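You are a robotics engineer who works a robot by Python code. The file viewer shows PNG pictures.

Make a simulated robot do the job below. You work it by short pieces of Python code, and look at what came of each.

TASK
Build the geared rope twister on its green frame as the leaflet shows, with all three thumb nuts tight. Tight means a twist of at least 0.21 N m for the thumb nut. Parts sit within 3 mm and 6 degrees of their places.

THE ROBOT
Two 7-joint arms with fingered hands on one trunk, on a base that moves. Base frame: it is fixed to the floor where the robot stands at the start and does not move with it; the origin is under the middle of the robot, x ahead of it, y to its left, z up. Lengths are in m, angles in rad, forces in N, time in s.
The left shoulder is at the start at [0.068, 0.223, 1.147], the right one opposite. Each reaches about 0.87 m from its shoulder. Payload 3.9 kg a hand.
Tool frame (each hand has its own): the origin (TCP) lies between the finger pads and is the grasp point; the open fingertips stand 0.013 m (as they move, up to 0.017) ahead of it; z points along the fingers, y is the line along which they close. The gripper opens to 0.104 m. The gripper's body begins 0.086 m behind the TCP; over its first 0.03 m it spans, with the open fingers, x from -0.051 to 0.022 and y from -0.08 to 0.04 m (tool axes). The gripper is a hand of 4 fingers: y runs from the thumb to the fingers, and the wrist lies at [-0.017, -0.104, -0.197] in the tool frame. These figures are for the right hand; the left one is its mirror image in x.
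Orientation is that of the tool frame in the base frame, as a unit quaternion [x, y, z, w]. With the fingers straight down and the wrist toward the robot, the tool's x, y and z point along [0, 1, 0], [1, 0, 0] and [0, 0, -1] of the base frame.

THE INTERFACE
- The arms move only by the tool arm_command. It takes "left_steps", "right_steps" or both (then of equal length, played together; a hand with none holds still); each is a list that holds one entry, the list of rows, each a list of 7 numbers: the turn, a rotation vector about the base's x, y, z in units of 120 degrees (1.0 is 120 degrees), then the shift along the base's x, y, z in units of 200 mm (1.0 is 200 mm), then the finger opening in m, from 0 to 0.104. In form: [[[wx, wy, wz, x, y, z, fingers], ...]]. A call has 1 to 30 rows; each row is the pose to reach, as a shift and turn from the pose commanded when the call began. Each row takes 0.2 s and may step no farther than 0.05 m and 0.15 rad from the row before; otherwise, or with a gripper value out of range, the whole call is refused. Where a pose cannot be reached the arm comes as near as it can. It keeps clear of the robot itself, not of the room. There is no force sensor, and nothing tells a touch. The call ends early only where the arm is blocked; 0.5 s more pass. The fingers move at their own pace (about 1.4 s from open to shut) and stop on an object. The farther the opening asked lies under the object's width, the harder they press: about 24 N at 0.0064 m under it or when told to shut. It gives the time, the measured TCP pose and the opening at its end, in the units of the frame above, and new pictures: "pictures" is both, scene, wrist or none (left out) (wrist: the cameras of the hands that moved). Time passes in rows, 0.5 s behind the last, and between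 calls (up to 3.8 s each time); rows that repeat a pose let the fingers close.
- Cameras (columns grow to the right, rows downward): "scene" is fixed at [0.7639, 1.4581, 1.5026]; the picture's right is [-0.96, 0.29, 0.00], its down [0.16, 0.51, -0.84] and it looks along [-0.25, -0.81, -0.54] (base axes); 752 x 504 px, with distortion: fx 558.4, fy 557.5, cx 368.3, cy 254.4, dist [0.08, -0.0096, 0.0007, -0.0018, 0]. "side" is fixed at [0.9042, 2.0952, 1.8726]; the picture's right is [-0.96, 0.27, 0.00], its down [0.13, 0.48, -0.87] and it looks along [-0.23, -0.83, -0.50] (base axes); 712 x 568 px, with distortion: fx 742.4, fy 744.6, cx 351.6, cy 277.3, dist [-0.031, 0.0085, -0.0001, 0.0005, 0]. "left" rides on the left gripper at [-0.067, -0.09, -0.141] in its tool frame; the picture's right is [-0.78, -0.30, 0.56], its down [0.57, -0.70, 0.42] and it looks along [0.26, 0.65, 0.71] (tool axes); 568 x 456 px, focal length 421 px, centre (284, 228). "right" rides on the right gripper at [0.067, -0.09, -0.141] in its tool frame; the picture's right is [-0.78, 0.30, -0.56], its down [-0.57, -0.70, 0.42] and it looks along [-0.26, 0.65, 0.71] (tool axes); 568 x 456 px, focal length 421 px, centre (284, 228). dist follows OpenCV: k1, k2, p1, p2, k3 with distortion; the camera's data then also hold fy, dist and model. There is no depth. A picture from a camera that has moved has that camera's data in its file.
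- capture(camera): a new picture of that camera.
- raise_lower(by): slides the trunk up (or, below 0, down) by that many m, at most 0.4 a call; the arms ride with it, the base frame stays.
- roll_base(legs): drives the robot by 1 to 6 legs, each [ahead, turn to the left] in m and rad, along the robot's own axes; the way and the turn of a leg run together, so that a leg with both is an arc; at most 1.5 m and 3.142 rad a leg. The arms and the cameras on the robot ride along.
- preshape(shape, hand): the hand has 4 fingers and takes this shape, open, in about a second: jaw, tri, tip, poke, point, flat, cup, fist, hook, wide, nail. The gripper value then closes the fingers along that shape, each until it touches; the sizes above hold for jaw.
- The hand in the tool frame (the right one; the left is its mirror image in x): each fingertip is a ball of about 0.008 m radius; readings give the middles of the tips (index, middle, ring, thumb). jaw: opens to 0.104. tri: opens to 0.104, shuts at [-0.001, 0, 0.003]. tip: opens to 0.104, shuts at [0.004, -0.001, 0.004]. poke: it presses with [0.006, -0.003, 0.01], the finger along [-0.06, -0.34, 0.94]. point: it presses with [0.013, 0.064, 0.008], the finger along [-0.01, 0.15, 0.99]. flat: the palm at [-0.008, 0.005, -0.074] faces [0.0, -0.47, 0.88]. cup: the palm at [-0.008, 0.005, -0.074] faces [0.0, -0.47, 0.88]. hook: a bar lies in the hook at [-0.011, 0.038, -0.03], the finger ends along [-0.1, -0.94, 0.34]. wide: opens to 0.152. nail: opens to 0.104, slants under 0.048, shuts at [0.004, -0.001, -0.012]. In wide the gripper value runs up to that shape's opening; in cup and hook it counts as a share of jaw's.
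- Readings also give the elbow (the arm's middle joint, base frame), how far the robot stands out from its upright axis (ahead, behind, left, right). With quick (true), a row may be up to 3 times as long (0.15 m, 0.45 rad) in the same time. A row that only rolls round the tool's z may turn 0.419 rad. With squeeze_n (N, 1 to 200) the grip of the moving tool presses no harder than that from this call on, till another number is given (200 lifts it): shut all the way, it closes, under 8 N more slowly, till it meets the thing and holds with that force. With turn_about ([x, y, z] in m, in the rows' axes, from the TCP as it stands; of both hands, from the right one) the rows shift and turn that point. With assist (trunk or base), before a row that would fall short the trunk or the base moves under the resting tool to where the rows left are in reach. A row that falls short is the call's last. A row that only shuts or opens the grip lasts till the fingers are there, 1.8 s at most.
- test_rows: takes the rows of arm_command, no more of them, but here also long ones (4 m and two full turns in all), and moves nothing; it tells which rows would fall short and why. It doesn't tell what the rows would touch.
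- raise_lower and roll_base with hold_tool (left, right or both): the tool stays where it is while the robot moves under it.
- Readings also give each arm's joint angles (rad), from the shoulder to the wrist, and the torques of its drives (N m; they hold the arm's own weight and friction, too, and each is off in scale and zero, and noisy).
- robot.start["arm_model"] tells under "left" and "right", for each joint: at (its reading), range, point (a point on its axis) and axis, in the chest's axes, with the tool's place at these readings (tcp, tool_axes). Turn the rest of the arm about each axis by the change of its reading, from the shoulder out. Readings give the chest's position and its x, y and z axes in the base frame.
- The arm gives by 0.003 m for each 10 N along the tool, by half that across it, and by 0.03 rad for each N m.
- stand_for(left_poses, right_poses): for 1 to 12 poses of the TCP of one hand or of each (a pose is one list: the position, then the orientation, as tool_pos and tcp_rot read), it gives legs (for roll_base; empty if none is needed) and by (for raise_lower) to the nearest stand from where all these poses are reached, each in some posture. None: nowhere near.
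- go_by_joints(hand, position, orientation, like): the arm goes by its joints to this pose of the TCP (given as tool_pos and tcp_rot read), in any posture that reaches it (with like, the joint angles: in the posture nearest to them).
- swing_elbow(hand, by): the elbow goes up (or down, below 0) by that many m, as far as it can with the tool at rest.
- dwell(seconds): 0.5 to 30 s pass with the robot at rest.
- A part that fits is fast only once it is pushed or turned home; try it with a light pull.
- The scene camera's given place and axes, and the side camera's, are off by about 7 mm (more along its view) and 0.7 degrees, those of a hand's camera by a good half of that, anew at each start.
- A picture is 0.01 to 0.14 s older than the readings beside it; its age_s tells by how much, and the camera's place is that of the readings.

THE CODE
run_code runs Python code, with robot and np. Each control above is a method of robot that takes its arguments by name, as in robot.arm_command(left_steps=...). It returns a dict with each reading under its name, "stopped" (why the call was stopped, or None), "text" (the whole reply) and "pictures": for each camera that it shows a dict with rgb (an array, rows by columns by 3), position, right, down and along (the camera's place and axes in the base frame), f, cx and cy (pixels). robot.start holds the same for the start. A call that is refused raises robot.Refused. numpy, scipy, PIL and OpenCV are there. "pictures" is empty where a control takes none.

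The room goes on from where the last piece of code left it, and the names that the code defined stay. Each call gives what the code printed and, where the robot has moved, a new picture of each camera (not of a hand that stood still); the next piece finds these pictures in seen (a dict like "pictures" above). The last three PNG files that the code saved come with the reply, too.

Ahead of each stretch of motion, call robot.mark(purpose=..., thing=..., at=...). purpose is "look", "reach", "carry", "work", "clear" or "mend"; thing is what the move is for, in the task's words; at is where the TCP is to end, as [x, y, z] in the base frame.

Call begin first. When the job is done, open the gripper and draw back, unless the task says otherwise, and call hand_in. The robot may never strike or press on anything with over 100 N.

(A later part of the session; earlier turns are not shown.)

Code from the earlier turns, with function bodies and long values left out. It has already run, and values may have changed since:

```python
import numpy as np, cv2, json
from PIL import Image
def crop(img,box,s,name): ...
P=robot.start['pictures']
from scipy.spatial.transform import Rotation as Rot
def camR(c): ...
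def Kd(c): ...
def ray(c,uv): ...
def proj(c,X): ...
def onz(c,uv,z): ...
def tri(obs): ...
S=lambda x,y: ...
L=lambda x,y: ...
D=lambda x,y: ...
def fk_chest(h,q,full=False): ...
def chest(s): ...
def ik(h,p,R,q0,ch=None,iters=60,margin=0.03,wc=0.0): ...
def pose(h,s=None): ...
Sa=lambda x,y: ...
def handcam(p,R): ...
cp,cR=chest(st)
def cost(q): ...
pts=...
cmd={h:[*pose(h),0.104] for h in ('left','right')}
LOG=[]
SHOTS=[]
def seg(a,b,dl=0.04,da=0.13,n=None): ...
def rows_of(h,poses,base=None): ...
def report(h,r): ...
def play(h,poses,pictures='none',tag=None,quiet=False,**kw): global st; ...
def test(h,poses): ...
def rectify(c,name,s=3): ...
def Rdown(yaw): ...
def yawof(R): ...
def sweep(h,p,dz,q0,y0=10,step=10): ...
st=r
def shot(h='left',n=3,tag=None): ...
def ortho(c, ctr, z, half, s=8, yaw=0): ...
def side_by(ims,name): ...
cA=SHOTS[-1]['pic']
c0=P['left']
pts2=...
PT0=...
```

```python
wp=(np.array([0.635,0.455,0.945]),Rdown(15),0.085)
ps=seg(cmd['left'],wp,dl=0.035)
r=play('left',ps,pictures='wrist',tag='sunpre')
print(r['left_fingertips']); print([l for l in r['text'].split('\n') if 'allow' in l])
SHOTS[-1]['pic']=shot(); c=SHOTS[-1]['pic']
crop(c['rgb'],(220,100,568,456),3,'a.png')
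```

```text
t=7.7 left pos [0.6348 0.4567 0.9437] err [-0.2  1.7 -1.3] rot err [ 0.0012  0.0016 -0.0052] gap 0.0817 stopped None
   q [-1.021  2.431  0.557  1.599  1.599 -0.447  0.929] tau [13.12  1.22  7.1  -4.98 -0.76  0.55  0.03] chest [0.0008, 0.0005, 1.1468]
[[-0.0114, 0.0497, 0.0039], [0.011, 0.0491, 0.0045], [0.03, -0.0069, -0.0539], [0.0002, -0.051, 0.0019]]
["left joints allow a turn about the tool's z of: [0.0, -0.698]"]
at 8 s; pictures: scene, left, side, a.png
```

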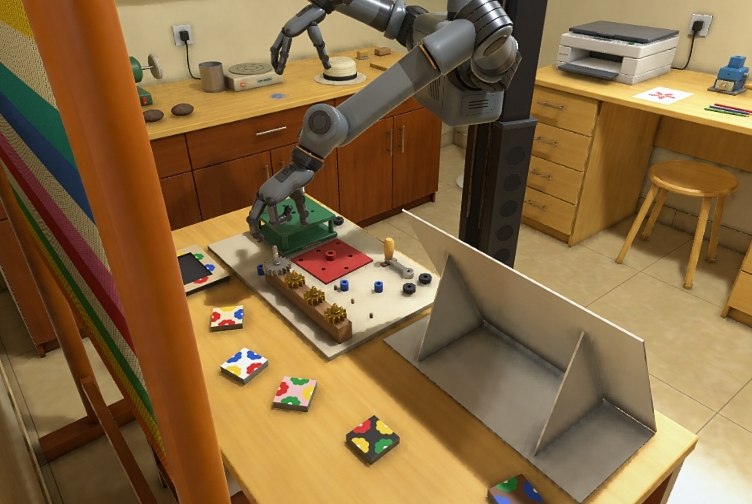

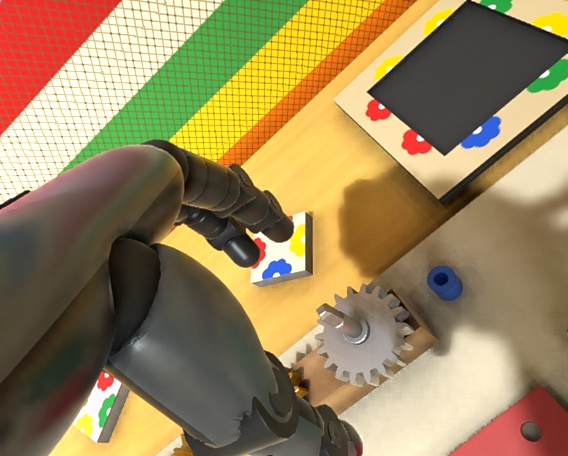

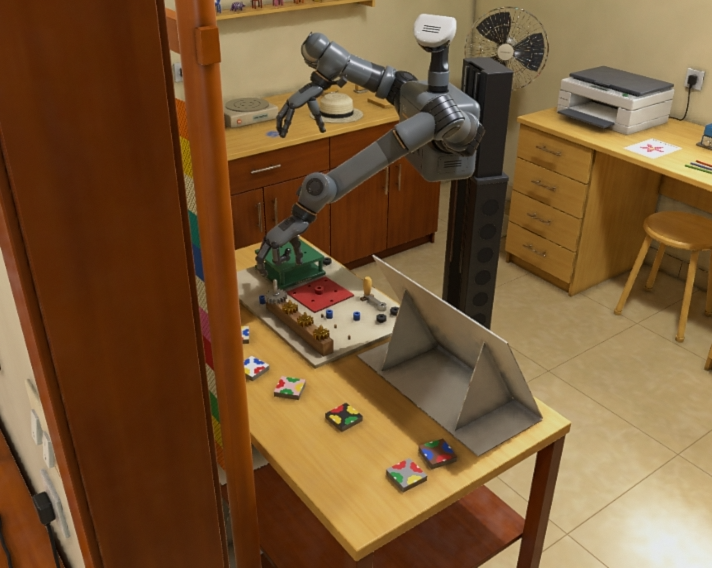

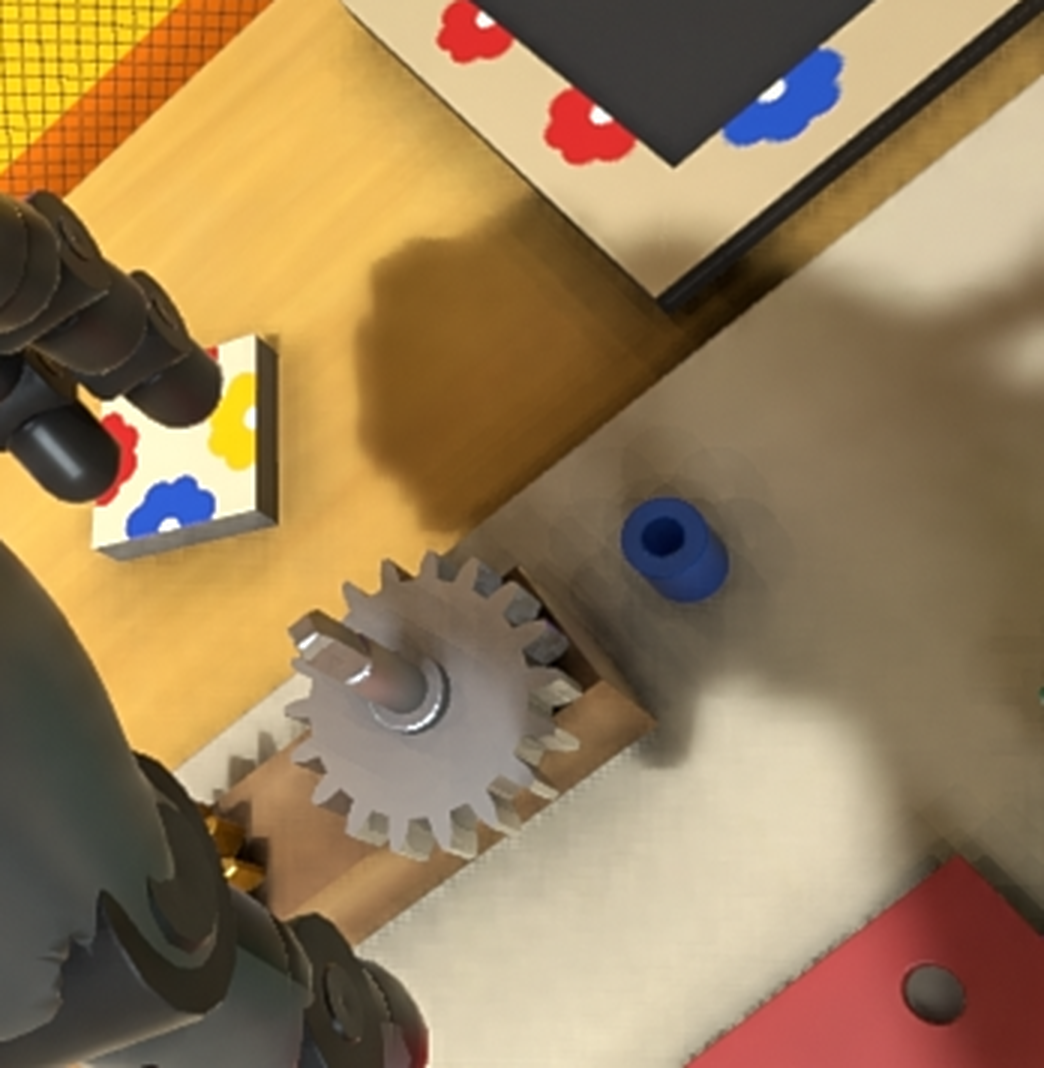

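```python
from scipy.ndimage import gaussian_filter
V={}; PR={}
def setv(k,v,sig=None):
    V[k]=np.atleast_1d(np.array(v,float))
    if sig is not None: PR[k]=(V[k].copy(),np.broadcast_to(np.array(sig,float),V[k].shape).copy())
def Rz(a): c,s=np.cos(a),np.sin(a); return np.array([[c,-s,0],[s,c,0],[0,0,1.]])
def place(ps,X):  # ps: x,y,z,yaw[,tiltx,tilty]
    R=Rz(ps[3])
    if len(ps)>4: R=Rot.from_rotvec([ps[4],ps[5],0]).as_matrix()@R
    return np.asarray(X)@R.T+ps[:3]
def circ(x,y,z,r,n=16,a0=0,a1=2*np.pi):
    a=a0+(np.arange(n)+.5)*(a1-a0)/n
    return np.c_[x+r*np.cos(a),y+r*np.sin(a),np.full(n,z)],np.c_[-np.sin(a),np.cos(a),np.zeros(n)]
def line(a,b,n=14,m=0.06):
    a=np.array(a,float);b=np.array(b,float);t=np.linspace(m,1-m,n)[:,None]; d=(b-a)/np.linalg.norm(b-a)
    return a+(b-a)*t,np.tile(d,(n,1))
def rect(x0,x1,y0,y1,z,n=14):
    c=[(x0,y0,z),(x1,y0,z),(x1,y1,z),(x0,y1,z)]
    return [line(c[i],c[(i+1)%4],n) for i in range(4)]
def cat(cs,ps):
    X=np.vstack([c[0] for c in cs]);T=np.vstack([c[1] for c in cs]); W=place(ps,X); return W,place(ps,X+T)-W
# frame axes: u (crank direction in the leaflet), v (toward the two studs)
setv('frame',[0.5785,0.268,0.8675,np.radians(-159.6)]); setv('fdim',[0.0725,0.045,0.0053,0.0043])
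setv('plate',[0.526,0.406,0.811,np.radians(114.5)]); setv('pdim',[0.068,0.061,0.067,0.054,0.040,0.054,0.0047,0.0043])
setv('board',[0.8485,0.3483,0.814,np.radians(20)]); setv('bdim',[0.058,0.056])
setv('tile',[0.76,0.535,0.81,0.]); setv('tdim',[0.028])
def pinxy(v): d=v['fdim'][1]; return [(0,d),(d*np.cos(np.radians(-30)),-d/2),(-d*np.cos(np.radians(-30)),-d/2)]
def studxy(v): d=v['pdim']; return [(d[3],d[4]),(-d[3],d[4]),(0,-d[5])]
def m_fholes(v): d=v['fdim']; return cat([circ(0,0,0,d[2])]+[circ(x,y,0,d[3]) for x,y in pinxy(v)],v['frame'])
def m_fedge(v): a=v['fdim'][0]; return cat(rect(-a,a,-a,a,0,24),v['frame'])
def m_pholes(v): d=v['pdim']; return cat([circ(x,y,0,d[6]) for x,y in studxy(v)]+[circ(x,y,0,d[7]) for x,y in pinxy(v)],v['plate'])
def m_pedge(v): d=v['pdim']; return cat(rect(-d[0],d[0],-d[2],d[1],0,20),v['plate'])
def m_board(v): d=v['bdim']; return cat(rect(-d[0],d[0],-d[1],d[1],0,16),v['board'])
MOD={'fholes':m_fholes,'fedge':m_fedge,'pholes':m_pholes,'pedge':m_pedge,'board':m_board}
setv('extL',np.zeros(6),[.004]*3+[.007]*3); setv('extR',np.zeros(6),[.004]*3+[.007]*3)
setv('extS',np.zeros(6),[.007,.007,.012]+[.012]*3); setv('extD',np.zeros(6),[.007,.007,.012]+[.012]*3)
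def adj(c,d):
    R=camR(c); Rn=Rot.from_rotvec(d[3:]).as_matrix()@R
    o=dict(c); o['position']=np.array(c['position'])+R.T@d[:3]; o['right'],o['down'],o['along']=Rn; return o
VIEWS={}
def addview(name,c,kind,objs,s=None):
    VIEWS[name]=dict(c=c,kind=kind,objs=list(objs),s=s,img=c['rgb'].astype(np.float32),meas={},pts={})
    setv('d_'+name,np.zeros(6),([.0006]*3+[.002]*3) if kind in 'LR' else [1e-6]*6)
def cam(name,v=None):
    v=v or V; w=VIEWS[name]; return adj(w['c'],v['ext'+w['kind']]+v['d_'+name])
def overlay(name,objs,box=None,s=3,fn='a.png',meas=False,c=None,ret=False):
    c=c or cam(name); img=c['rgb']; box=box or (0,0,img.shape[1],img.shape[0]); x0,y0,x1,y1=box
    im=np.array(Image.fromarray(img[y0:y1,x0:x1]).resize((int((x1-x0)*s),int((y1-y0)*s)),Image.BICUBIC))
    def dot(u,col): cv2.circle(im,(int(((u[0]-x0+.5)*s-.5)*16),int(((u[1]-y0+.5)*s-.5)*16)),18,col,-1,cv2.LINE_AA,4)
    for o in objs:
        X=MOD[o](V)[0] if isinstance(o,str) else np.atleast_2d(o)
        for u in proj(c,X):
            if np.abs(u).max()<3000: dot(u,(0,255,255))
        if meas and isinstance(o,str) and o in VIEWS[name]['meas']:
            for u in VIEWS[name]['meas'][o][1]: dot(u,(255,0,255))
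    if ret: return im
    Image.fromarray(im).save(fn)
cB=SHOTS[-1]['pic']
addview('L0',c0,'L',['fholes','fedge','pholes','pedge','board']); addview('LA',cA,'L',['fholes','fedge','pholes','pedge','board']); addview('LB',cB,'L',['pholes','pedge','board'])
addview('R0',P['right'],'R',['fholes','fedge','board'])
addview('S0',shot('scene',4),'S',['fholes','pholes']); addview('D0',shot('side',4),'D',['fholes','pholes'])
side_by([overlay(n,list(MOD),(280,0,568,456),1.8,ret=True) for n in ('L0','LA','LB')],'a.png')
overlay('R0',list(MOD),(0,0,250,400),2.5,'b.png')
print(st['left_elbow'],fk_chest('left',[0.43,0.94,-0.2,1.52,0.75,-1.19,0.41],True)[2][3]+cp)
```

```text
[0.2118, 0.4274, 1.2903] [0.2039 0.4425 1.0063]
at 8 s; pictures: a.png, b.png
```

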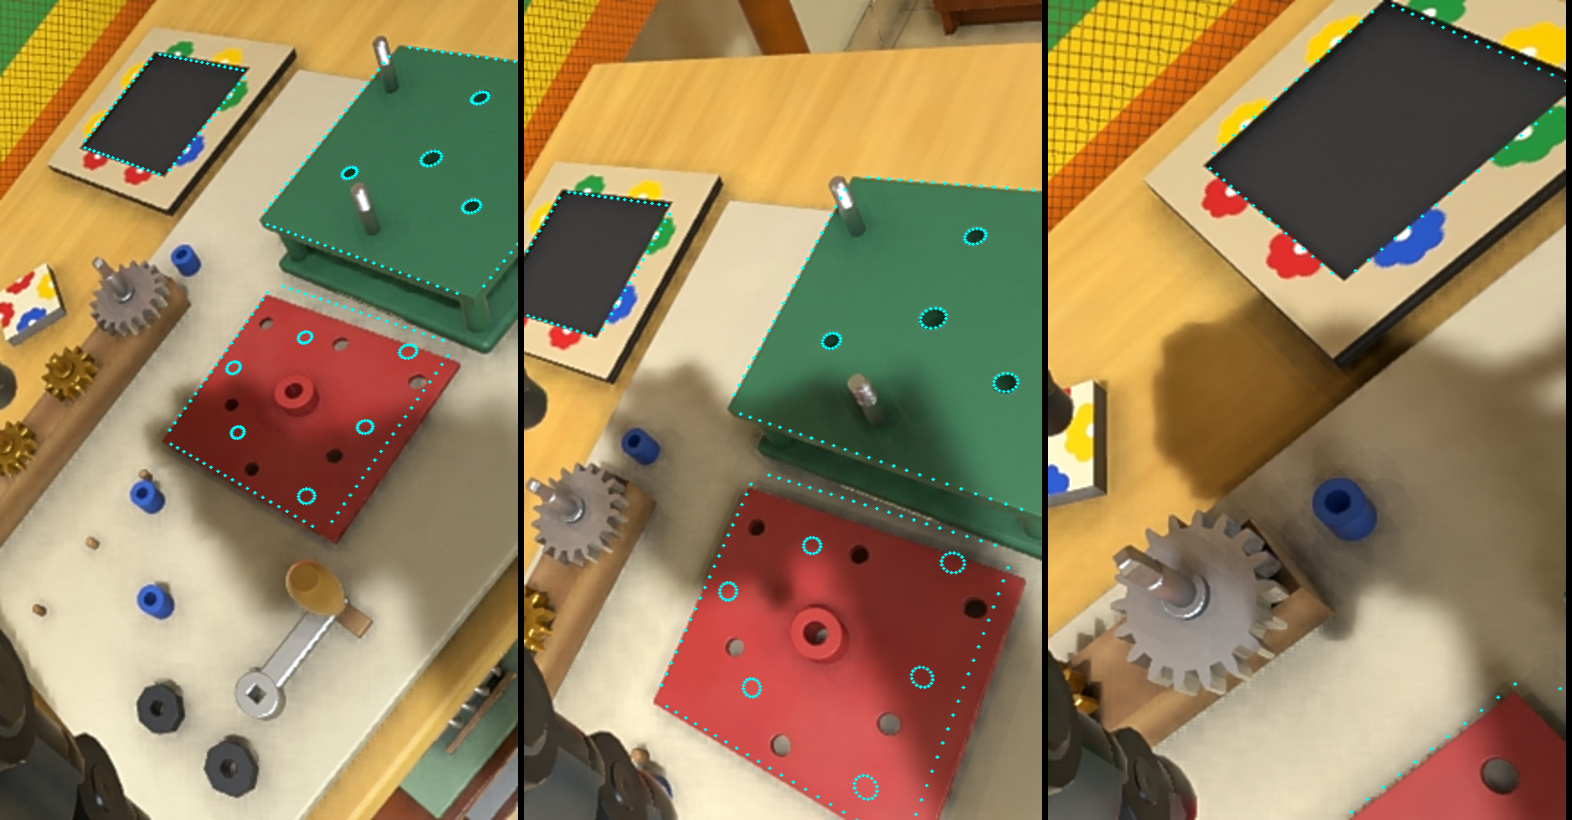

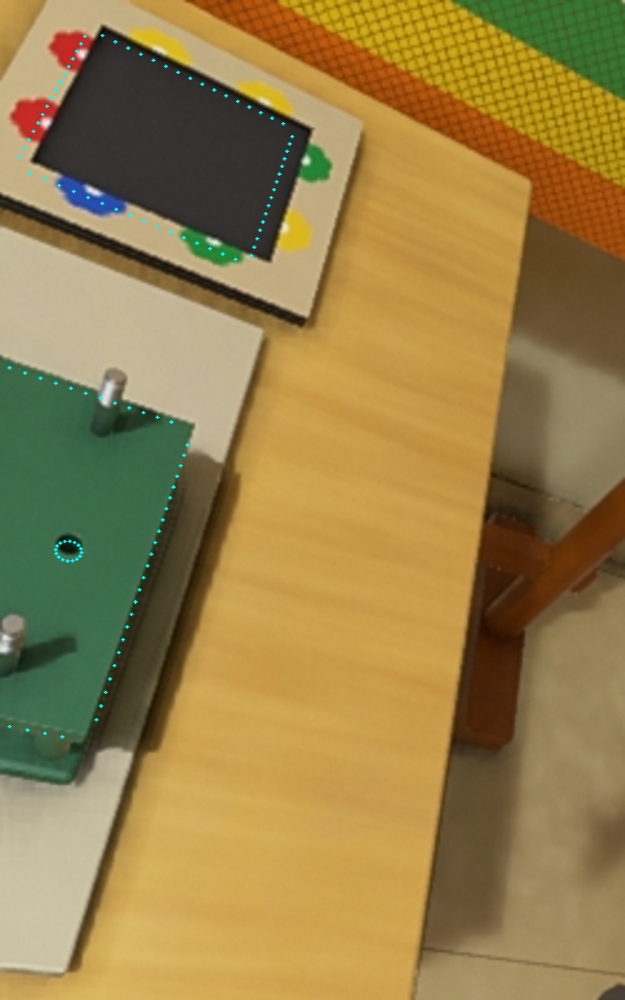

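```python
import time
V['plate'][3]=np.radians(-155.5)
HANDMASK=np.zeros((456,568),np.uint8)
cv2.fillPoly(HANDMASK,[np.array([(0,195),(150,132),(245,160),(305,225),(290,255),(255,272),(270,345),(330,400),(372,425),(372,456),(0,456)])],1)
def measure(name,objs=None,rng=3.0,thr=6,mask=True):
    w=VIEWS[name]; c=cam(name); img=w['img']; H,W=img.shape[:2]
    for o in objs or w['objs']:
        X,T=MOD[o](V); u=proj(c,X); t=proj(c,X+T*1e-4)-u; t/=np.linalg.norm(t,axis=1)[:,None]+1e-12; n=np.c_[-t[:,1],t[:,0]]
        ok=(u[:,0]>rng+2)&(u[:,0]<W-rng-3)&(u[:,1]>rng+2)&(u[:,1]<H-rng-3)&(((X-c['position'])@c['along'])>0.02)
        mk=w.get('mask',HANDMASK if w['kind']=='L' else None)
        if mk is not None and mask:
            ui=np.clip(u.round(),0,[W-1,H-1]).astype(int); ok&=mk[ui[:,1],ui[:,0]]==0
        if o in w.get('use',{}): ok&=w['use'][o]
        idx=np.where(ok)[0]
        if len(idx)==0: w['meas'].pop(o,None); continue
        ss=np.arange(-rng-1.5,rng+1.51,0.25)
        prof=0
        for k in (-0.6,0,0.6):
            g=(u[idx,None,:]+n[idx,None,:]*ss[None,:,None]+t[idx,None,:]*k).astype(np.float32)
            prof=prof+cv2.remap(img,g[...,0],g[...,1],cv2.INTER_CUBIC)/3
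        prof=gaussian_filter(prof,(0,1.6,0),mode='nearest')
        G=np.linalg.norm(np.gradient(prof,0.25,axis=1),axis=2)
        Gw=G*np.exp(-0.5*(ss/(rng*1.0))**2)[None]; Gw[:,np.abs(ss)>rng]=0
        I=[];M=[];N=[]
        for j,i in enumerate(idx):
            k=Gw[j].argmax()
            while 0<k<len(ss)-1 and max(G[j,k-1],G[j,k+1])>G[j,k]: k+=1 if G[j,k+1]>G[j,k-1] else -1
            if k<=1 or k>=len(ss)-2 or G[j,k]<thr or abs(ss[k])>rng: continue
            a,b,cc=G[j,k-1:k+2]; d=0.5*(a-cc)/(a-2*b+cc-1e-9)
            I.append(i);M.append(u[i]+n[i]*(ss[k]+0.25*d));N.append(n[i])
        if I: w['meas'][o]=(np.array(I),np.array(M),np.array(N))
        else: w['meas'].pop(o,None)
EXTRA=[]
def solve(keys,views,sig=0.35,verbose=True,objs=None,nfev=30,extra=()):
    keys=list(keys); sz=[len(V[k]) for k in keys]; off=np.r_[0,np.cumsum(sz)]
    def unpack(x):
        v=dict(V)
        for k,a,b in zip(keys,off[:-1],off[1:]): v[k]=x[a:b]
        return v
    def res(x,detail=False):
        v=unpack(x); out=[]; cache={}; det={}
        for nme in views:
            w=VIEWS[nme]; c=cam(nme,v)
            for o,(I,M,N) in w['meas'].items():
                if objs and o not in objs: continue
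                if o not in cache: cache[o]=MOD[o](v)[0]
                e=((proj(c,cache[o][I])-M)*N).sum(1); det[nme,o]=e
                e=e/sig; out.append(np.sign(e)*np.sqrt(2*np.log1p(e*e/2))*0.6)
            for o,(f,uv,sg) in w['pts'].items():
                if objs and o not in objs: continue
                e=(proj(c,f(v))-uv).ravel(); det[nme,o]=e; out.append(e/sg)
        for k in keys:
            if k in PR: out.append((v[k]-PR[k][0])/PR[k][1])
        for f in extra: out.append(np.atleast_1d(f(v)))
        return det if detail else np.concatenate(out)
    x=np.concatenate([V[k] for k in keys]); lam=1e-4; r0=res(x)
    for it in range(nfev):
        J=np.stack([(res(x+1e-6*e)-r0)/1e-6 for e in np.eye(len(x))],1); A=J.T@J; g=J.T@r0
        for k in range(10):
            dx=-np.linalg.solve(A+lam*np.diag(np.diag(A))*1e-2+1e-3*np.eye(len(x)),g); r1=res(x+dx)
            if r1@r1<r0@r0: break
            lam*=10
        else: break
        imp=r0@r0-r1@r1; x=x+dx; r0=r1; lam=max(lam/10,1e-9)
        if imp<0.01: break
    V.update({k:v_.copy() for k,v_ in unpack(x).items() if k in keys})
    sd=np.sqrt(np.diag(np.linalg.inv(A+1e-3*np.eye(len(x)))))
    if verbose:
        print(' '.join(f"{a}/{b}:{len(e)},{np.median(np.abs(e))*1.48:.2f}" for (a,b),e in res(x,True).items()))
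        for k,a,b in zip(keys,off[:-1],off[1:]): print('  ',k,(V[k]*1000).round(2),'+-',(sd[a:b]*1000).round(2))
def fhole(i): return lambda v: place(v['frame'],[(0,0,0) if i==0 else (*pinxy(v)[i-1],0)])
def pcorner(i): return lambda v: place(v['plate'],[[(-v['pdim'][0],v['pdim'][1],0),(v['pdim'][0],v['pdim'][1],0),(v['pdim'][0],-v['pdim'][2],0),(-v['pdim'][0],-v['pdim'][2],0)][i]])
def bcorner(i): return lambda v: place(v['board'],[np.r_[v['bdim'],0]*[(1,1,0),(1,-1,0),(-1,-1,0),(-1,1,0)][i]])
def fcorner(i): return lambda v: place(v['frame'],[v['fdim'][0]*np.array([(-1,1,0),(1,1,0),(1,-1,0),(-1,-1,0)][i])])
for i,k in enumerate(['hc','h1','h2','h3']):
    for n,uv in (('S0',S(*PT0[k][0])),('L0',L(*PT0[k][1])),('D0',D(*PT0[k][2])),('LA',L(*pts2[k]))): VIEWS[n]['pts'][k]=(fhole(i),np.array(uv),0.6)
for i,k in enumerate(['pc1','pc2','pc3','pc4']):
    for n,uv in (('S0',S(*PT0[k][0])),('L0',L(*PT0[k][1])),('D0',D(*PT0[k][2]))): VIEWS[n]['pts'][k]=(pcorner(i),np.array(uv),1.0)
    if k in pts2: VIEWS['LA']['pts'][k]=(pcorner(i),np.array(L(*pts2[k])),1.0)
LBf=lambda x,y:(220+(x+.5)/3-.5,100+(y+.5)/3-.5); Rf=lambda x,y:((x+.5)/2.5-.5,(y+.5)/2.5-.5)
VIEWS['LB']['pts']['pc1']=(pcorner(0),np.array(LBf(958,854)),1.0)
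for i,(a,b,rr) in enumerate([((439,88),(246,318),(102,26)),((595,113),(425,339),(312,129)),((455,293),(301,562),None),((314,247),(131,512),None)]): pass
bp={0:((314,247),(131,512),(368,92),(102,26)),1:((439,88),(246,318),None,(312,129)),2:((595,113),(425,339),None,(271,262)),3:((455,293),(301,562),LBf(675,167),(32,160))}
for i,(a,b,cc,d) in bp.items():
    VIEWS['L0']['pts']['b%d'%i]=(bcorner(i),np.array(L(*a)),1.0);VIEWS['LA']['pts']['b%d'%i]=(bcorner(i),np.array(L(*b)),1.0);VIEWS['R0']['pts']['b%d'%i]=(bcorner(i),np.array(Rf(*d)),1.0)
    if cc: VIEWS['LB']['pts']['b%d'%i]=(bcorner(i),np.array(cc),1.0)
VIEWS['R0']['pts']['h1']=(fhole(1),np.array(Rf(69,544)),0.6); VIEWS['R0']['pts']['fc0']=(fcorner(0),np.array(Rf(194,424)),1)
VIEWS['L0']['pts']['fc0']=(fcorner(0),np.array(L(846,77)),1); VIEWS['LA']['pts']['fc0']=(fcorner(0),np.array(L(729,295)),1)
ALLK=lambda vs:['frame','fdim','plate','pdim','board','bdim','extL','extR','extS','extD']+['d_'+n for n in vs if VIEWS[n]['kind'] in 'LR']
vs=list(VIEWS); t=time.time(); solve(ALLK(vs),vs,verbose=False)
for it in range(3):
    for n in vs: measure(n,rng=2.5 if it==0 else 1.8)
    solve(ALLK(vs),vs,verbose=it==2)
print(time.time()-t)
side_by([overlay(n,list(MOD),(280,0,568,456),1.8,ret=True) for n in ('L0','LA','LB')],'a.png')
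```

```text
L0/fholes:64,0.12 L0/fedge:64,0.11 L0/pholes:62,0.60 L0/pedge:80,0.28 L0/board:64,0.10 L0/hc:2,0.17 L0/h1:2,0.35 L0/h2:2,0.19 L0/h3:2,0.32 L0/pc1:2,0.52 L0/pc2:2,1.16 L0/pc3:2,1.49 L0/pc4:2,1.46 L0/b0:2,0.49 L0/b1:2,0.68 L0/b2:2,0.22 L0/b3:2,0.74 L0/fc0:2,0.73 LA/fholes:64,0.19 LA/fedge:61,0.14 LA/pholes:61,0.78 LA/pedge:72,0.21 LA/board:64,0.10 LA/hc:2,0.18 LA/h1:2,0.29 LA/h2:2,0.29 LA/h3:2,0.26 LA/pc1:2,0.49 LA/pc2:2,1.04 LA/pc4:2,1.12 LA/b0:2,0.74 LA/b1:2,1.25 LA/b2:2,1.10 LA/b3:2,0.32 LA/fc0:2,0.54 LB/pholes:2,0.57 LB/pedge:11,0.30 LB/board:60,0.12 LB/pc1:2,0.74 LB/b0:2,1.57 LB/b3:2,0.74 R0/fholes:16,0.27 R0/fedge:37,0.17 R0/board:64,0.12 R0/b0:2,0.58 R0/b1:2,0.51 R0/b2:2,0.63 R0/b3:2,1.00 R0/h1:2,0.19 R0/fc0:2,0.38 S0/fholes:62,0.20 S0/pholes:74,0.24 S0/hc:2,0.18 S0/h1:2,0.09 S0/h2:2,0.05 S0/h3:2,0.29 S0/pc1:2,1.28 S0/pc2:2,0.56 S0/pc3:2,0.62 S0/pc4:2,1.02 D0/fholes:59,0.56 D0/pholes:80,0.34 D0/hc:2,0.27 D0/h1:2,0.18 D0/h2:2,0.17 D0/h3:2,0.15 D0/pc1:2,1.33 D0/pc2:2,0.26 D0/pc3:2,0.21 D0/pc4:2,0.85
   frame [  578.28   266.72   871.37 -2791.46] +- [2.05 2.03 3.08 2.99]
   fdim [71.72 44.9   5.28  4.27] +- [0.22 0.14 0.1  0.06]
   plate [  523.56   410.34   814.06 -2717.88] +- [1.93 1.86 3.08 3.02]
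   pdim [68.63 64.6  63.52 54.95 34.68 58.94  5.74  0.03] +- [0.19 0.22 0.23 0.52 0.3  0.28 0.17 0.08]
   board [856.72 345.13 811.5  361.66] +- [2.45 2.2  3.28 3.31]
   bdim [58.25 58.42] +- [0.27 0.23]
   extL [-0.23 -5.08 -1.3   1.22  1.77 -6.82] +- [2.27 2.12 2.42 2.34 2.3  2.56]
   extR [-0.2   2.11  3.46 -5.15  1.59  6.96] +- [2.59 2.43 2.66 3.2  3.73 3.72]
   extS [ -0.29  -1.4    0.76   0.04  -5.22 -11.97] +- [5.4  5.2  5.43 4.15 4.36 3.74]
   extD [-0.19  4.05 -3.48  2.55 -1.96  7.98] +- [6.31 6.15 7.43 3.17 3.21 4.19]
   d_L0 [-0.09 -0.03  0.25 -0.41  0.63 -0.47] +- [0.52 0.51 0.52 1.28 1.38 1.31]
   d_LA [ 0.31  0.07 -0.33  0.55 -0.63 -0.44] +- [0.5  0.51 0.47 1.33 1.38 1.32]
   d_LB [-0.22 -0.16  0.05 -0.04  0.15  0.36] +- [0.55 0.56 0.55 1.51 1.63 1.47]
   d_R0 [-0.    0.05  0.08 -0.42  0.13  0.57] +- [0.6  0.6  0.6  1.93 1.94 1.94]
24.256615161895752
at 8 s; pictures: a.png
```

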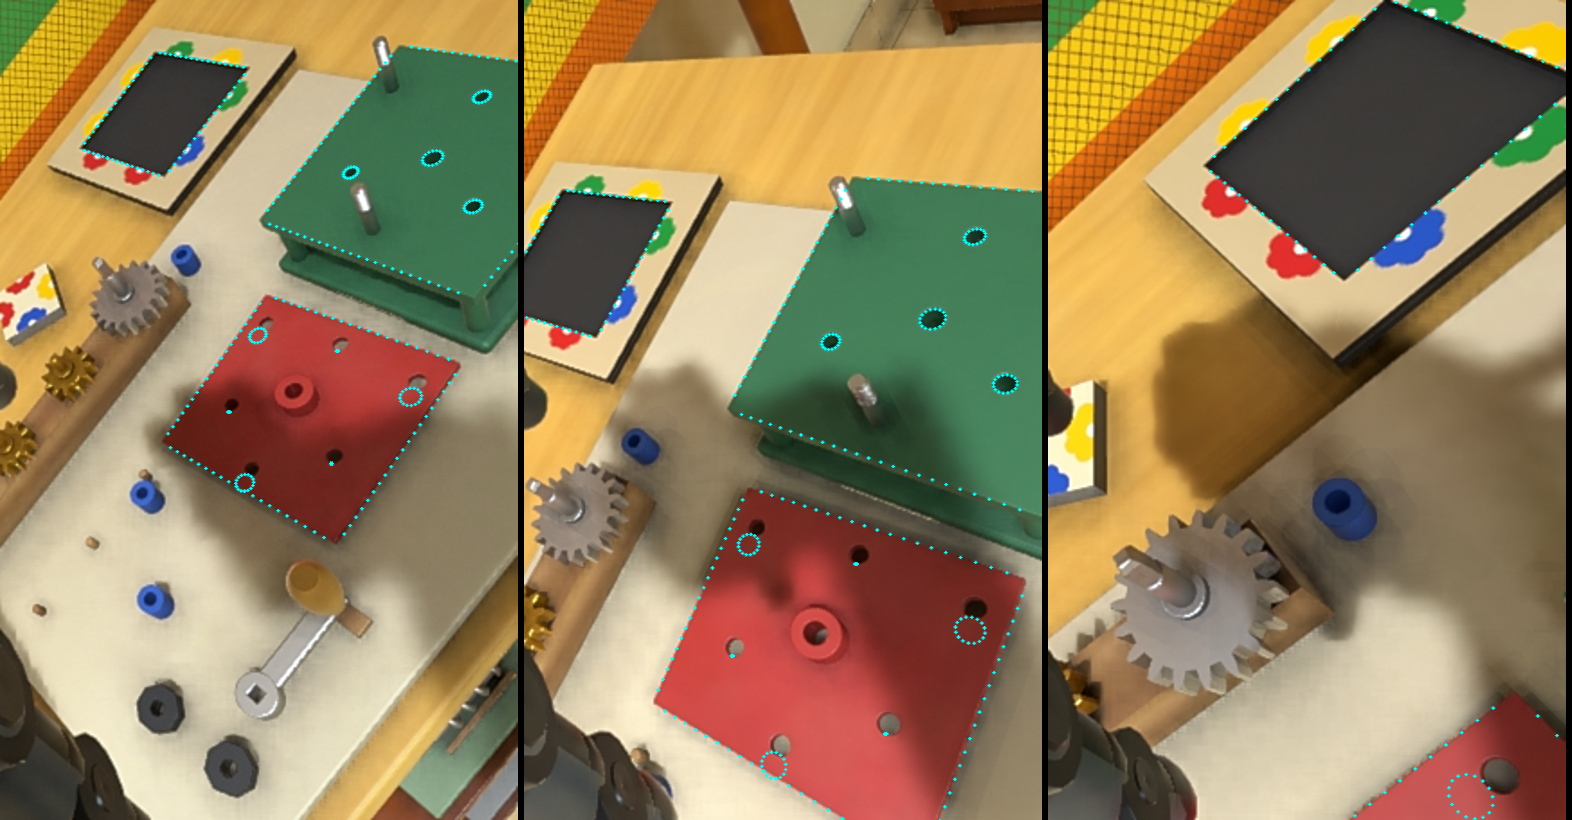

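```python
V['plate'][:3]=place(V['plate'],[(0,0.004,0)])[0]; V['pdim']=np.array([0.0686,0.0606,0.0675,0.054,0.040,0.054,0.0047,0.0043])
for n in ('L0','LA','LB','R0'): VIEWS[n]['pts']={}
def teeth(N,g,z=0,nf=3):
    rt,rr,wt,wr=g; cs=[]
    for k in range(N):
        R=Rz(2*np.pi*k/N)
        for a,b,n,m in (((rr,-wr,z),(rt,-wt,z),nf,0.25),((rt,wt,z),(rr,wr,z),nf,0.25)): cs.append(line(R@a,R@b,n,m))
        cs.append(line(R@(rt,-wt,z),R@(rt,wt,z),1,0.5))
        cs.append(line(R@(rr,wr,z),R@Rz(2*np.pi/N)@(rr,-wr,z),1,0.5))
    return cs
_tc={}
def teeth_c(N,g):
    k=(N,tuple(g))
    if k not in _tc:
        if len(_tc)>200:_tc.clear()
        cs=teeth(N,g); _tc[k]=[(np.vstack([c[0] for c in cs]),np.vstack([c[1] for c in cs]))]
    return _tc[k]
for it in range(2):
    for n in vs: measure(n,rng=2.5 if it==0 else 1.8)
    solve(ALLK(vs),vs,verbose=it==1,nfev=8)
side_by([ortho(cam(n),(0.652,0.455),0.864,0.04,9) for n in ('LA','LB')],'a.png')
def toolpose(name):
    return pose('left',VIEWS[name]['s'])
VIEWS['L0']['s']=robot.start; VIEWS['LA']['s']=SHOTS[3]['s']; VIEWS['LB']['s']=SHOTS[4]['s']
def tipcirc(name,r=0.008):
    c=cam(name); p,R=toolpose(name); out=[]
    for t in VIEWS[name]['s']['left_fingertips']:
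        X=p+R@t; d=X-c['position']; d/=np.linalg.norm(d); a=np.cross(d,[0,0,1.]);a/=np.linalg.norm(a);b=np.cross(d,a)
        out+=[X+r*(np.cos(k)*a+np.sin(k)*b) for k in np.linspace(0,6.28,30)]
    return np.array(out)
ims=[]
for n in ('L0','LA','LB'):
    c=cam(n); c['rgb']=(255*(c['rgb']/255.)**0.6).astype(np.uint8); ims.append(overlay(n,[tipcirc(n)],(200,170,320,290),4,c=c,ret=True))
side_by(ims,'b.png')
```

```text
L0/fholes:64,0.12 L0/fedge:64,0.12 L0/pholes:96,0.58 L0/pedge:80,0.27 L0/board:64,0.10 LA/fholes:64,0.17 LA/fedge:61,0.16 LA/pholes:96,0.43 LA/pedge:72,0.19 LA/board:64,0.09 LB/pholes:16,0.60 LB/pedge:11,0.26 LB/board:60,0.11 R0/fholes:16,0.27 R0/fedge:37,0.16 R0/board:64,0.11 S0/fholes:62,0.21 S0/pholes:96,0.20 S0/hc:2,0.22 S0/h1:2,0.08 S0/h2:2,0.04 S0/h3:2,0.26 S0/pc1:2,1.16 S0/pc2:2,0.51 S0/pc3:2,0.76 S0/pc4:2,0.83 D0/fholes:59,0.65 D0/pholes:94,0.25 D0/hc:2,0.19 D0/h1:2,0.01 D0/h2:2,0.08 D0/h3:2,0.10 D0/pc1:2,1.05 D0/pc2:2,0.35 D0/pc3:2,0.68 D0/pc4:2,0.43
   frame [  578.71   267.15   870.87 -2790.92] +- [2.05 2.03 3.05 2.96]
   fdim [71.79 44.94  5.28  4.27] +- [0.22 0.13 0.1  0.06]
   plate [  525.71   406.68   814.12 -2718.5 ] +- [1.92 1.87 3.05 2.91]
   pdim [68.56 59.95 68.15 54.27 40.   54.39  4.57  4.29] +- [0.19 0.21 0.23 0.17 0.18 0.25 0.06 0.08]
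   board [857.07 345.74 811.18 361.74] +- [2.46 2.2  3.25 3.3 ]
   bdim [58.31 58.48] +- [0.28 0.23]
   extL [-0.59 -4.7  -0.77  1.11  1.61 -6.32] +- [2.27 2.11 2.4  2.32 2.29 2.51]
   extR [-0.05  1.66  3.63 -5.14  2.24  7.36] +- [2.59 2.43 2.66 3.21 3.81 3.76]
   extS [ -0.91  -1.02   3.28   0.42  -4.96 -14.39] +- [5.13 4.88 5.02 3.82 4.11 3.55]
   extD [-1.43  3.61 -2.46  3.23 -2.01  4.67] +- [6.22 5.99 7.26 3.07 3.17 4.04]
   d_L0 [ 0.07  0.13  0.28 -0.39  0.67  0.13] +- [0.52 0.51 0.52 1.28 1.38 1.31]
   d_LA [ 0.21 -0.06 -0.4   0.84 -0.63 -0.91] +- [0.5  0.51 0.47 1.33 1.38 1.31]
   d_LB [-0.29 -0.18  0.1  -0.35  0.09  0.26] +- [0.55 0.56 0.55 1.5  1.62 1.45]
   d_R0 [-0.    0.04  0.08 -0.42  0.18  0.6 ] +- [0.6  0.6  0.6  1.93 1.94 1.94]
at 8 s; pictures: a.png, b.png
```

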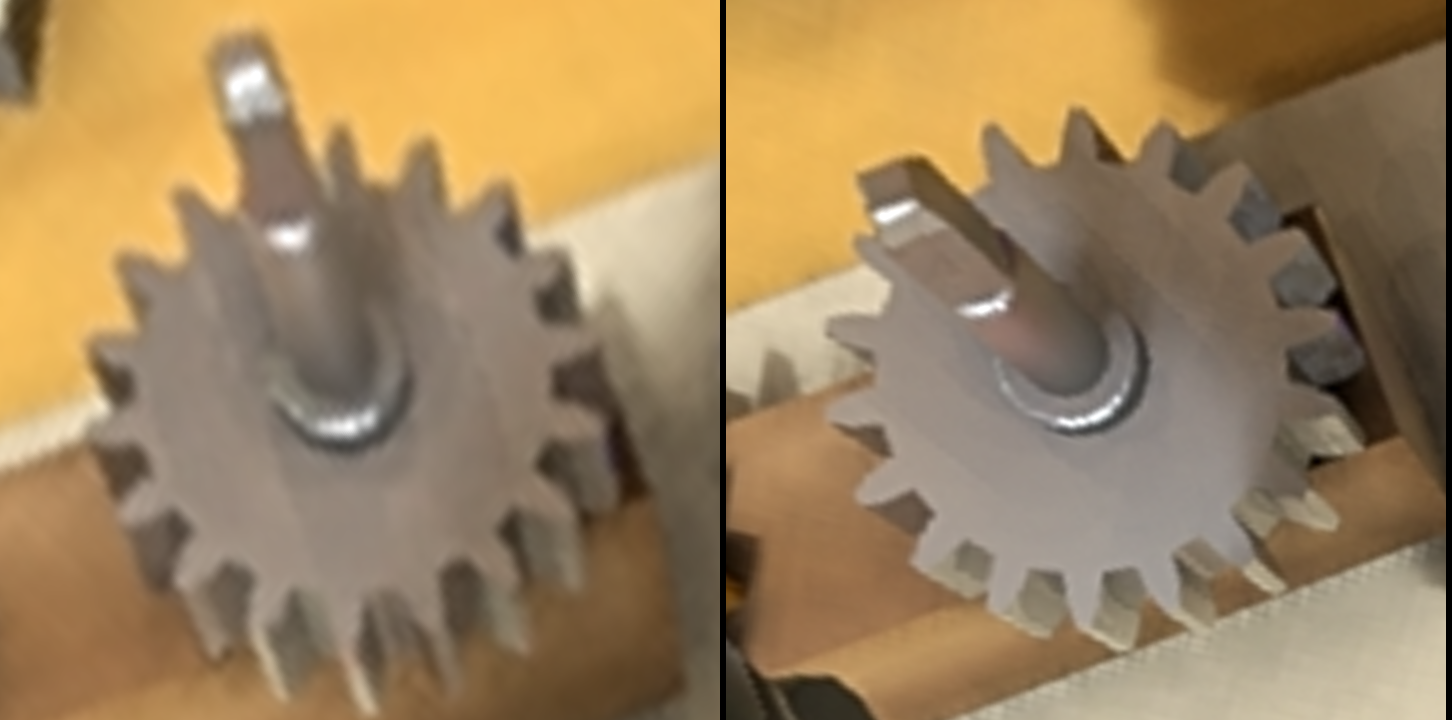

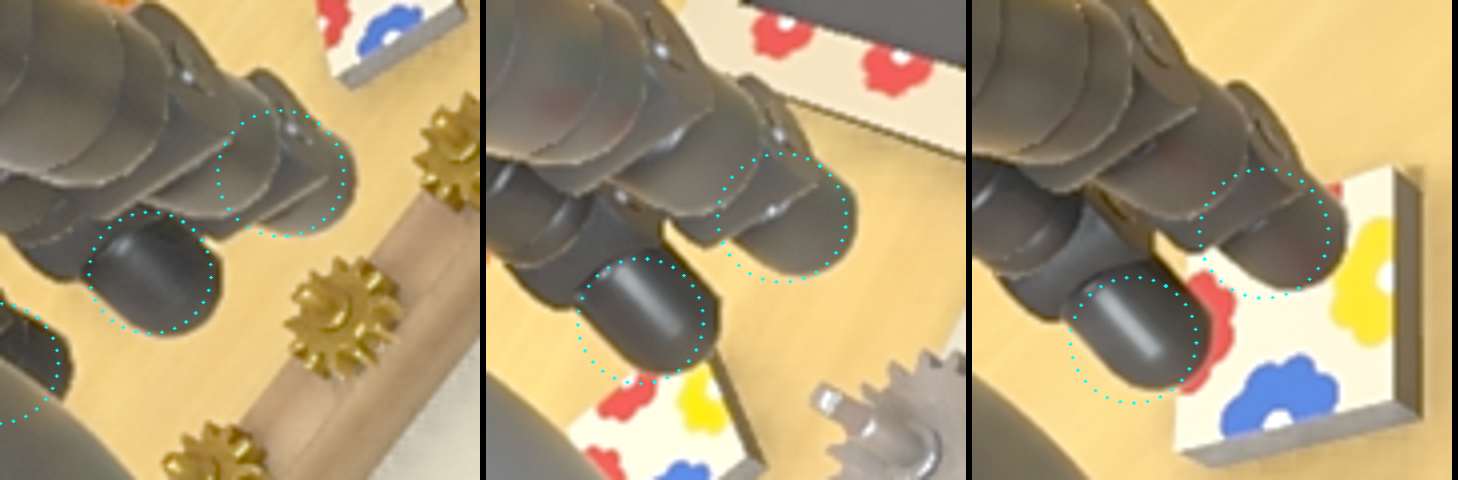

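```python
setv('sun',[0.6515,0.4555,0.866,np.radians(20.7)]); setv('sdim',[0.029,0.0232,0.0008,0.0023])
MOD['sun']=lambda v: cat(teeth_c(18,v['sdim']),v['sun'])
def fitobj(objs,keys,views,rngs=(4,2.5,1.5),show=True,thr=6):
    for i,rg in enumerate(rngs):
        for n in views: measure(n,objs,rng=rg,thr=thr)
        solve(keys,views,objs=objs,verbose=show and i==len(rngs)-1,nfev=10)
fitobj(['sun'],['sun'],['LA','LB'],rngs=(4,3,2.5))
fitobj(['sun'],['sun','sdim'],['L0','LA','LB'],rngs=(2,1.5))
def boxat(name,X,half):
    u=proj(cam(name),X)[0]; H,W=VIEWS[name]['img'].shape[:2]
    x0=int(np.clip(u[0]-half,0,W-2*half));y0=int(np.clip(u[1]-half,0,H-2*half)); return (x0,y0,x0+2*half,y0+2*half)
sx=V['sun']
ax=np.array([sx[:3]+[0,0,z] for z in np.arange(-0.02,0.0501,0.005)])
low=MOD['sun'](V)[0][6::8]
side_by([overlay('LA',['sun',ax,low-[0,0,0.012]],boxat('LA',sx[:3],40),9,ret=True),overlay('LB',['sun',ax,low-[0,0,0.012]],boxat('LB',sx[:3],60),6,ret=True)],'a.png')
side_by([overlay(n,[ax,low,low-[0,0,0.012]],boxat(n,sx[:3],25),14,ret=True) for n in ('S0','D0')],'b.png')
```

```text
LA/sun:134,0.49 LB/sun:139,0.67
   sun [652.71 457.54 859.5  361.47] +- [0.13 0.11 0.26 1.82]
L0/sun:136,0.24 LA/sun:136,0.22 LB/sun:139,0.24
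   sun [653.33 457.91 858.38 360.66] +- [0.1  0.07 0.17 1.33]
   sdim [29.57 23.41  1.15  2.49] +- [0.09 0.08 0.09 0.1 ]
at 8 s; pictures: a.png, b.png
```

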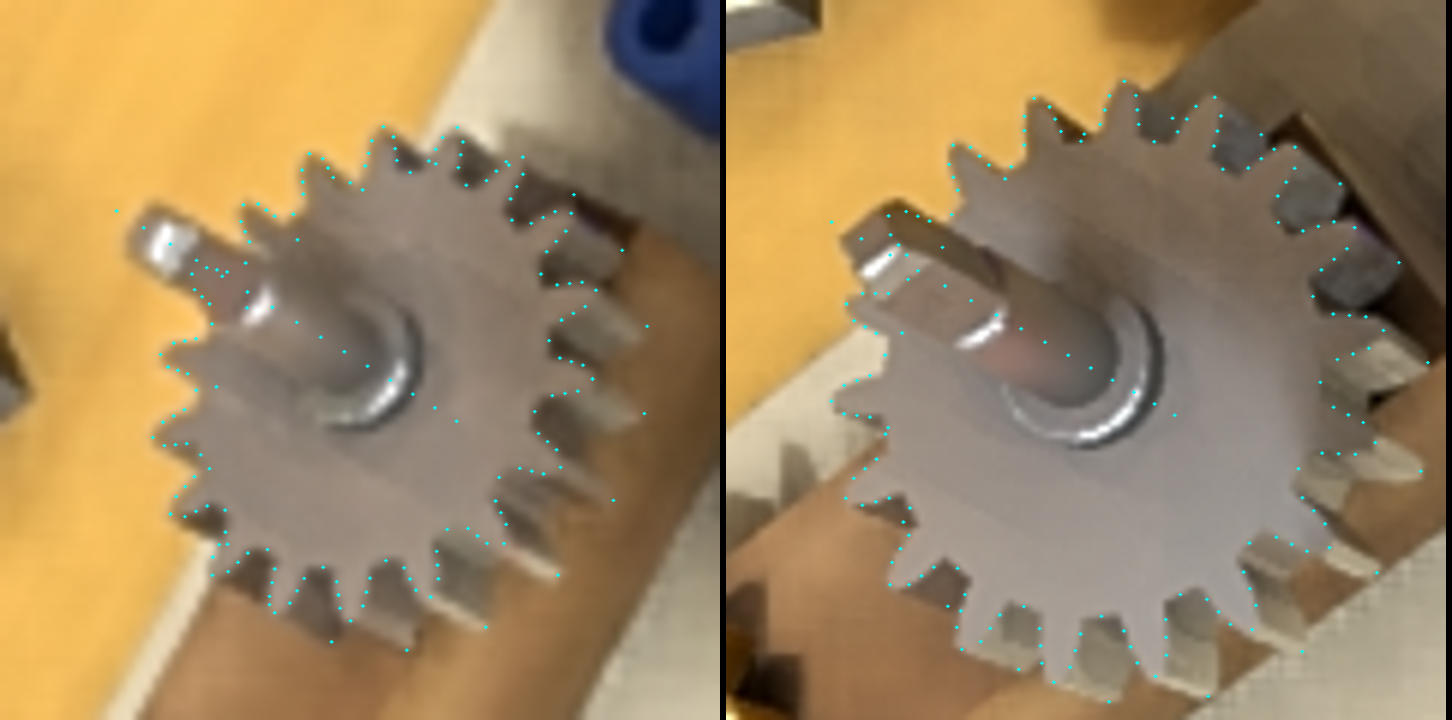

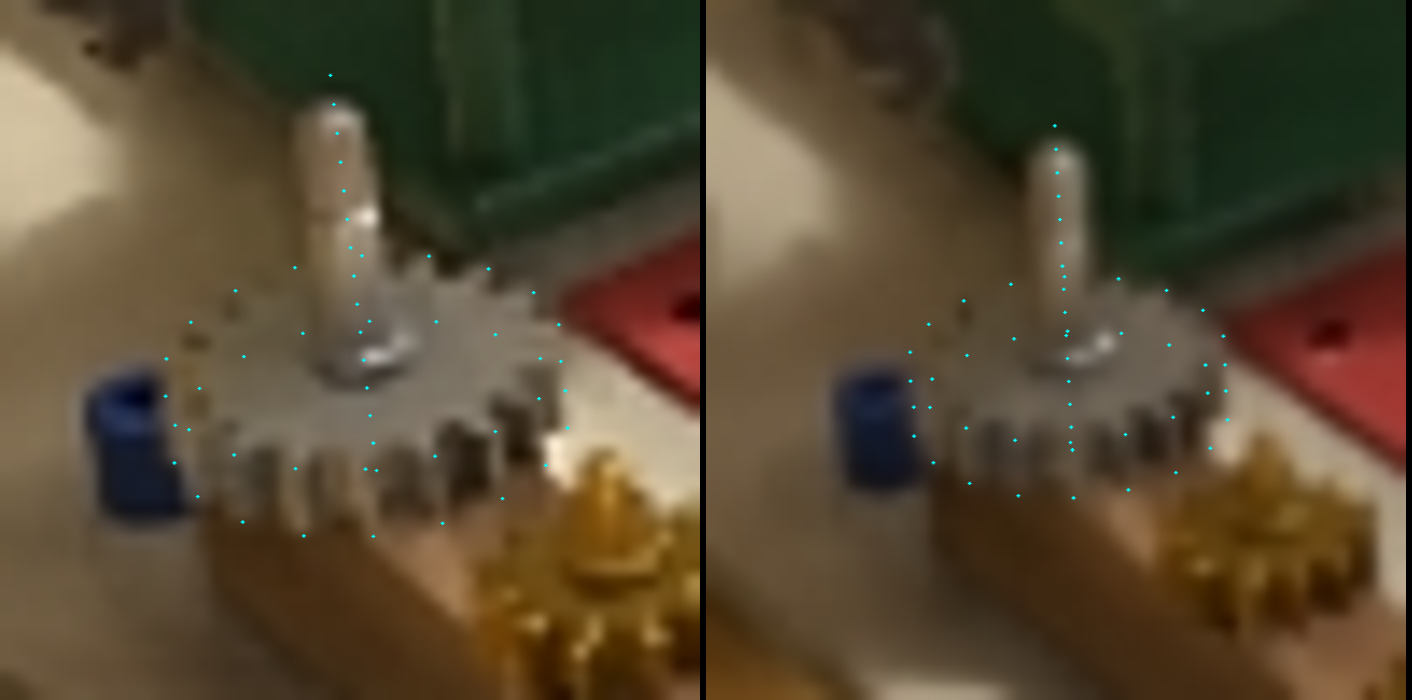

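```python
def ext_obs():
    T=[];Rs=[]
    for s in SHOTS:
        if s['h']!='left':continue
        p,R=pose('left',s['s']); T.append(R.T@(s['pic']['position']-p)); Rs.append(camR(s['pic'])@R)
    return np.array(T),Rot.from_matrix(Rs).mean().as_matrix()
T_,camRt=ext_obs(); print(T_*1000); camt=T_.mean(0)
def toolcam(v=None):  # camera in the tool frame
    v=v or V; return adj(dict(position=camt,right=camRt[0],down=camRt[1],along=camRt[2],f=421.4,cx=284,cy=228),v['extL'])
tipobs=[]
for n,off,ii,mm in (('L0',0,(300,178),(165,280)),('LA',486,(800,218),(667,322)),('LB',972,(1290,237),(1158,335))):
    for k,u in enumerate((ii,mm)): tipobs.append((np.array(VIEWS[n]['s']['left_fingertips'][k]),np.array([200+(u[0]-off+.5)/4-.5,170+(u[1]+.5)/4-.5])))
def tipres(v):
    e=proj(toolcam(v),[t for t,u in tipobs])-np.array([u for t,u in tipobs]); return np.r_[e@[0.83,-0.55]/2.5,e@[0.55,0.83]/6]
for n in ('L0','LA','LB'): VIEWS[n]['objs'].append('sun')
for n in ('S0','D0'): VIEWS[n]['pts']={k:p for k,p in VIEWS[n]['pts'].items() if k[0]=='h'}
VIEWS['D0']['objs']=['pholes']; VIEWS['D0']['meas'].pop('fholes')
solve(ALLK(vs)+['sun','sdim'],vs,extra=[tipres],nfev=8); print(tipres(V))
def tool_from_cam(name):
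    c=cam(name); t=toolcam(); R=camR(c).T@camR(t); return c['position']-R@t['position'],R
for n,i in (('LA',1),('LB',2)):
    p,R=tool_from_cam(n); print(n,(p-LOG[i][2][0])*1000,Rot.from_matrix(R@LOG[i][2][1].T).as_rotvec())
```

```text
[[ -68.3979  -90.8979 -139.775 ]
 [ -66.798   -90.4956 -138.9362]
 [ -67.7428  -88.9528 -139.0129]
 [ -69.1391  -90.8413 -138.8988]]
L0/fholes:64,0.13 L0/fedge:64,0.10 L0/pholes:96,0.49 L0/pedge:80,0.33 L0/board:64,0.12 L0/sun:136,0.20 LA/fholes:64,0.19 LA/fedge:61,0.15 LA/pholes:96,0.42 LA/pedge:72,0.20 LA/board:64,0.11 LA/sun:136,0.17 LB/pholes:16,0.75 LB/pedge:11,0.20 LB/board:60,0.12 LB/sun:139,0.21 R0/fholes:16,0.28 R0/fedge:37,0.16 R0/board:64,0.10 S0/fholes:62,0.20 S0/pholes:96,0.19 S0/hc:2,0.21 S0/h1:2,0.09 S0/h2:2,0.04 S0/h3:2,0.23 D0/pholes:94,0.24 D0/hc:2,0.14 D0/h1:2,0.09 D0/h2:2,0.16 D0/h3:2,0.14
   frame [  579.2    268.66   872.81 -2791.37] +- [1.67 1.06 1.9  2.96]
   fdim [71.75 44.92  5.28  4.27] +- [0.2  0.13 0.1  0.06]
   plate [  526.26   408.18   816.29 -2718.72] +- [1.52 0.96 1.87 2.9 ]
   pdim [68.51 59.88 68.07 54.2  39.93 54.33  4.57  4.31] +- [0.18 0.2  0.23 0.16 0.17 0.24 0.06 0.08]
   board [857.54 347.21 813.29 360.92] +- [2.04 1.38 2.09 3.3 ]
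   bdim [58.35 58.45] +- [0.26 0.22]
   extL [-2.72 -5.06 -1.49  0.83  2.49 -6.97] +- [0.83 1.07 2.13 2.21 2.14 2.47]
   extR [-0.19  0.34  2.74 -5.92  2.52  6.18] +- [2.15 1.8  2.42 3.11 3.73 3.74]
   extS [ -0.38  -1.06   3.21  -0.29  -4.39 -14.14] +- [5.14 4.87 5.07 3.82 4.14 3.61]
   extD [-0.15  2.87 -2.96  3.03 -1.23  5.8 ] +- [6.35 6.1  8.35 3.08 3.19 4.79]
   d_L0 [ 0.12  0.19  0.36 -0.36  0.4   0.52] +- [0.51 0.49 0.51 1.25 1.35 1.27]
   d_LA [ 0.37  0.1  -0.45  1.05 -0.73 -1.14] +- [0.46 0.47 0.4  1.27 1.33 1.25]
   d_LB [-0.39 -0.43  0.08 -0.7   0.16  0.06] +- [0.52 0.52 0.53 1.39 1.54 1.33]
   d_R0 [-0.    0.01  0.06 -0.48  0.21  0.5 ] +- [0.6  0.59 0.6  1.93 1.94 1.94]
   sun [653.75 459.37 860.65 360.15] +- [1.5  1.01 1.84 3.14]
   sdim [29.57 23.41  1.15  2.49] +- [0.13 0.11 0.09 0.1 ]
[-0.0838  0.4151 -0.0565 -0.6141  0.0886 -0.2676 -0.1534 -0.1669 -0.0397 -0.2575 -0.115   0.2069]
LA [-0.6763 -0.0037  0.7521] [0.0048 0.0029 0.002 ]
LB [ 0.0123  0.6839 -1.1963] [ 0.001   0.0011 -0.0047]
at 8 s; pictures: none, as the robot has not moved
```

```python
PR['fdim']=(np.array([0.072,0.045,0.0053,0.0043]),np.array([1,0.00002,1,1]))
r=robot.swing_elbow(hand='left',by=-0.24); st=r; report('left',r); print(r['left_elbow'],[l for l in r['text'].split('\n') if 'allow' in l])
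g=np.array([V['sun'][0],V['sun'][1],V['sun'][2]+0.0005]); Rg=Rdown(20.6)
g=g+Rg[:,1]*0.0008
ps=seg(cmd['left'],(g+[0,0,0.05],Rg,0.082),n=2)+seg((g+[0,0,0.05],Rg,0.082),(g,Rg,0.078),n=3)
r=play('left',ps,pictures='wrist',tag='sunat')
SHOTS[-1]['pic']=shot(); c=SHOTS[-1]['pic']; print(r['left_fingertips'])
addview('LC',c,'L',['board','sun'],r)
overlay('LC',['board','sun'],(200,150,568,456),3,'a.png')
```

```text
t=8.7 left pos [0.6334 0.4556 0.9448] err [-1.6  0.6 -0.2] rot err [ 0.0004 -0.0028  0.002 ] gap 0.0817 stopped None
   q [-1.133  2.372  0.714  1.593  1.499 -0.511  0.953] tau [13.71  0.16  7.73 -4.2  -0.68  0.53 -0.03] chest [0.0007, 0.0005, 1.1476]
[0.2026, 0.4403, 1.2759] []
t=9.7 left pos [0.6522 0.4599 0.908 ] err [-2.3018  0.2466 46.853 ] rot err [ 0.0016 -0.0011  0.0031] gap 0.0781 stopped None
   q [-1.178  2.553  0.579  1.48   1.522 -0.398  1.145] tau [15.21 -1.65  6.02 -4.95 -0.67  0.44  0.06] chest [-0.001, 0.0008, 1.149]
[[-0.0115, 0.0479, 0.0038], [0.0115, 0.0487, 0.0038], [0.03, -0.0069, -0.0539], [-0.0004, -0.0485, 0.0023]]
at 10 s; pictures: scene, left, side, a.png
```

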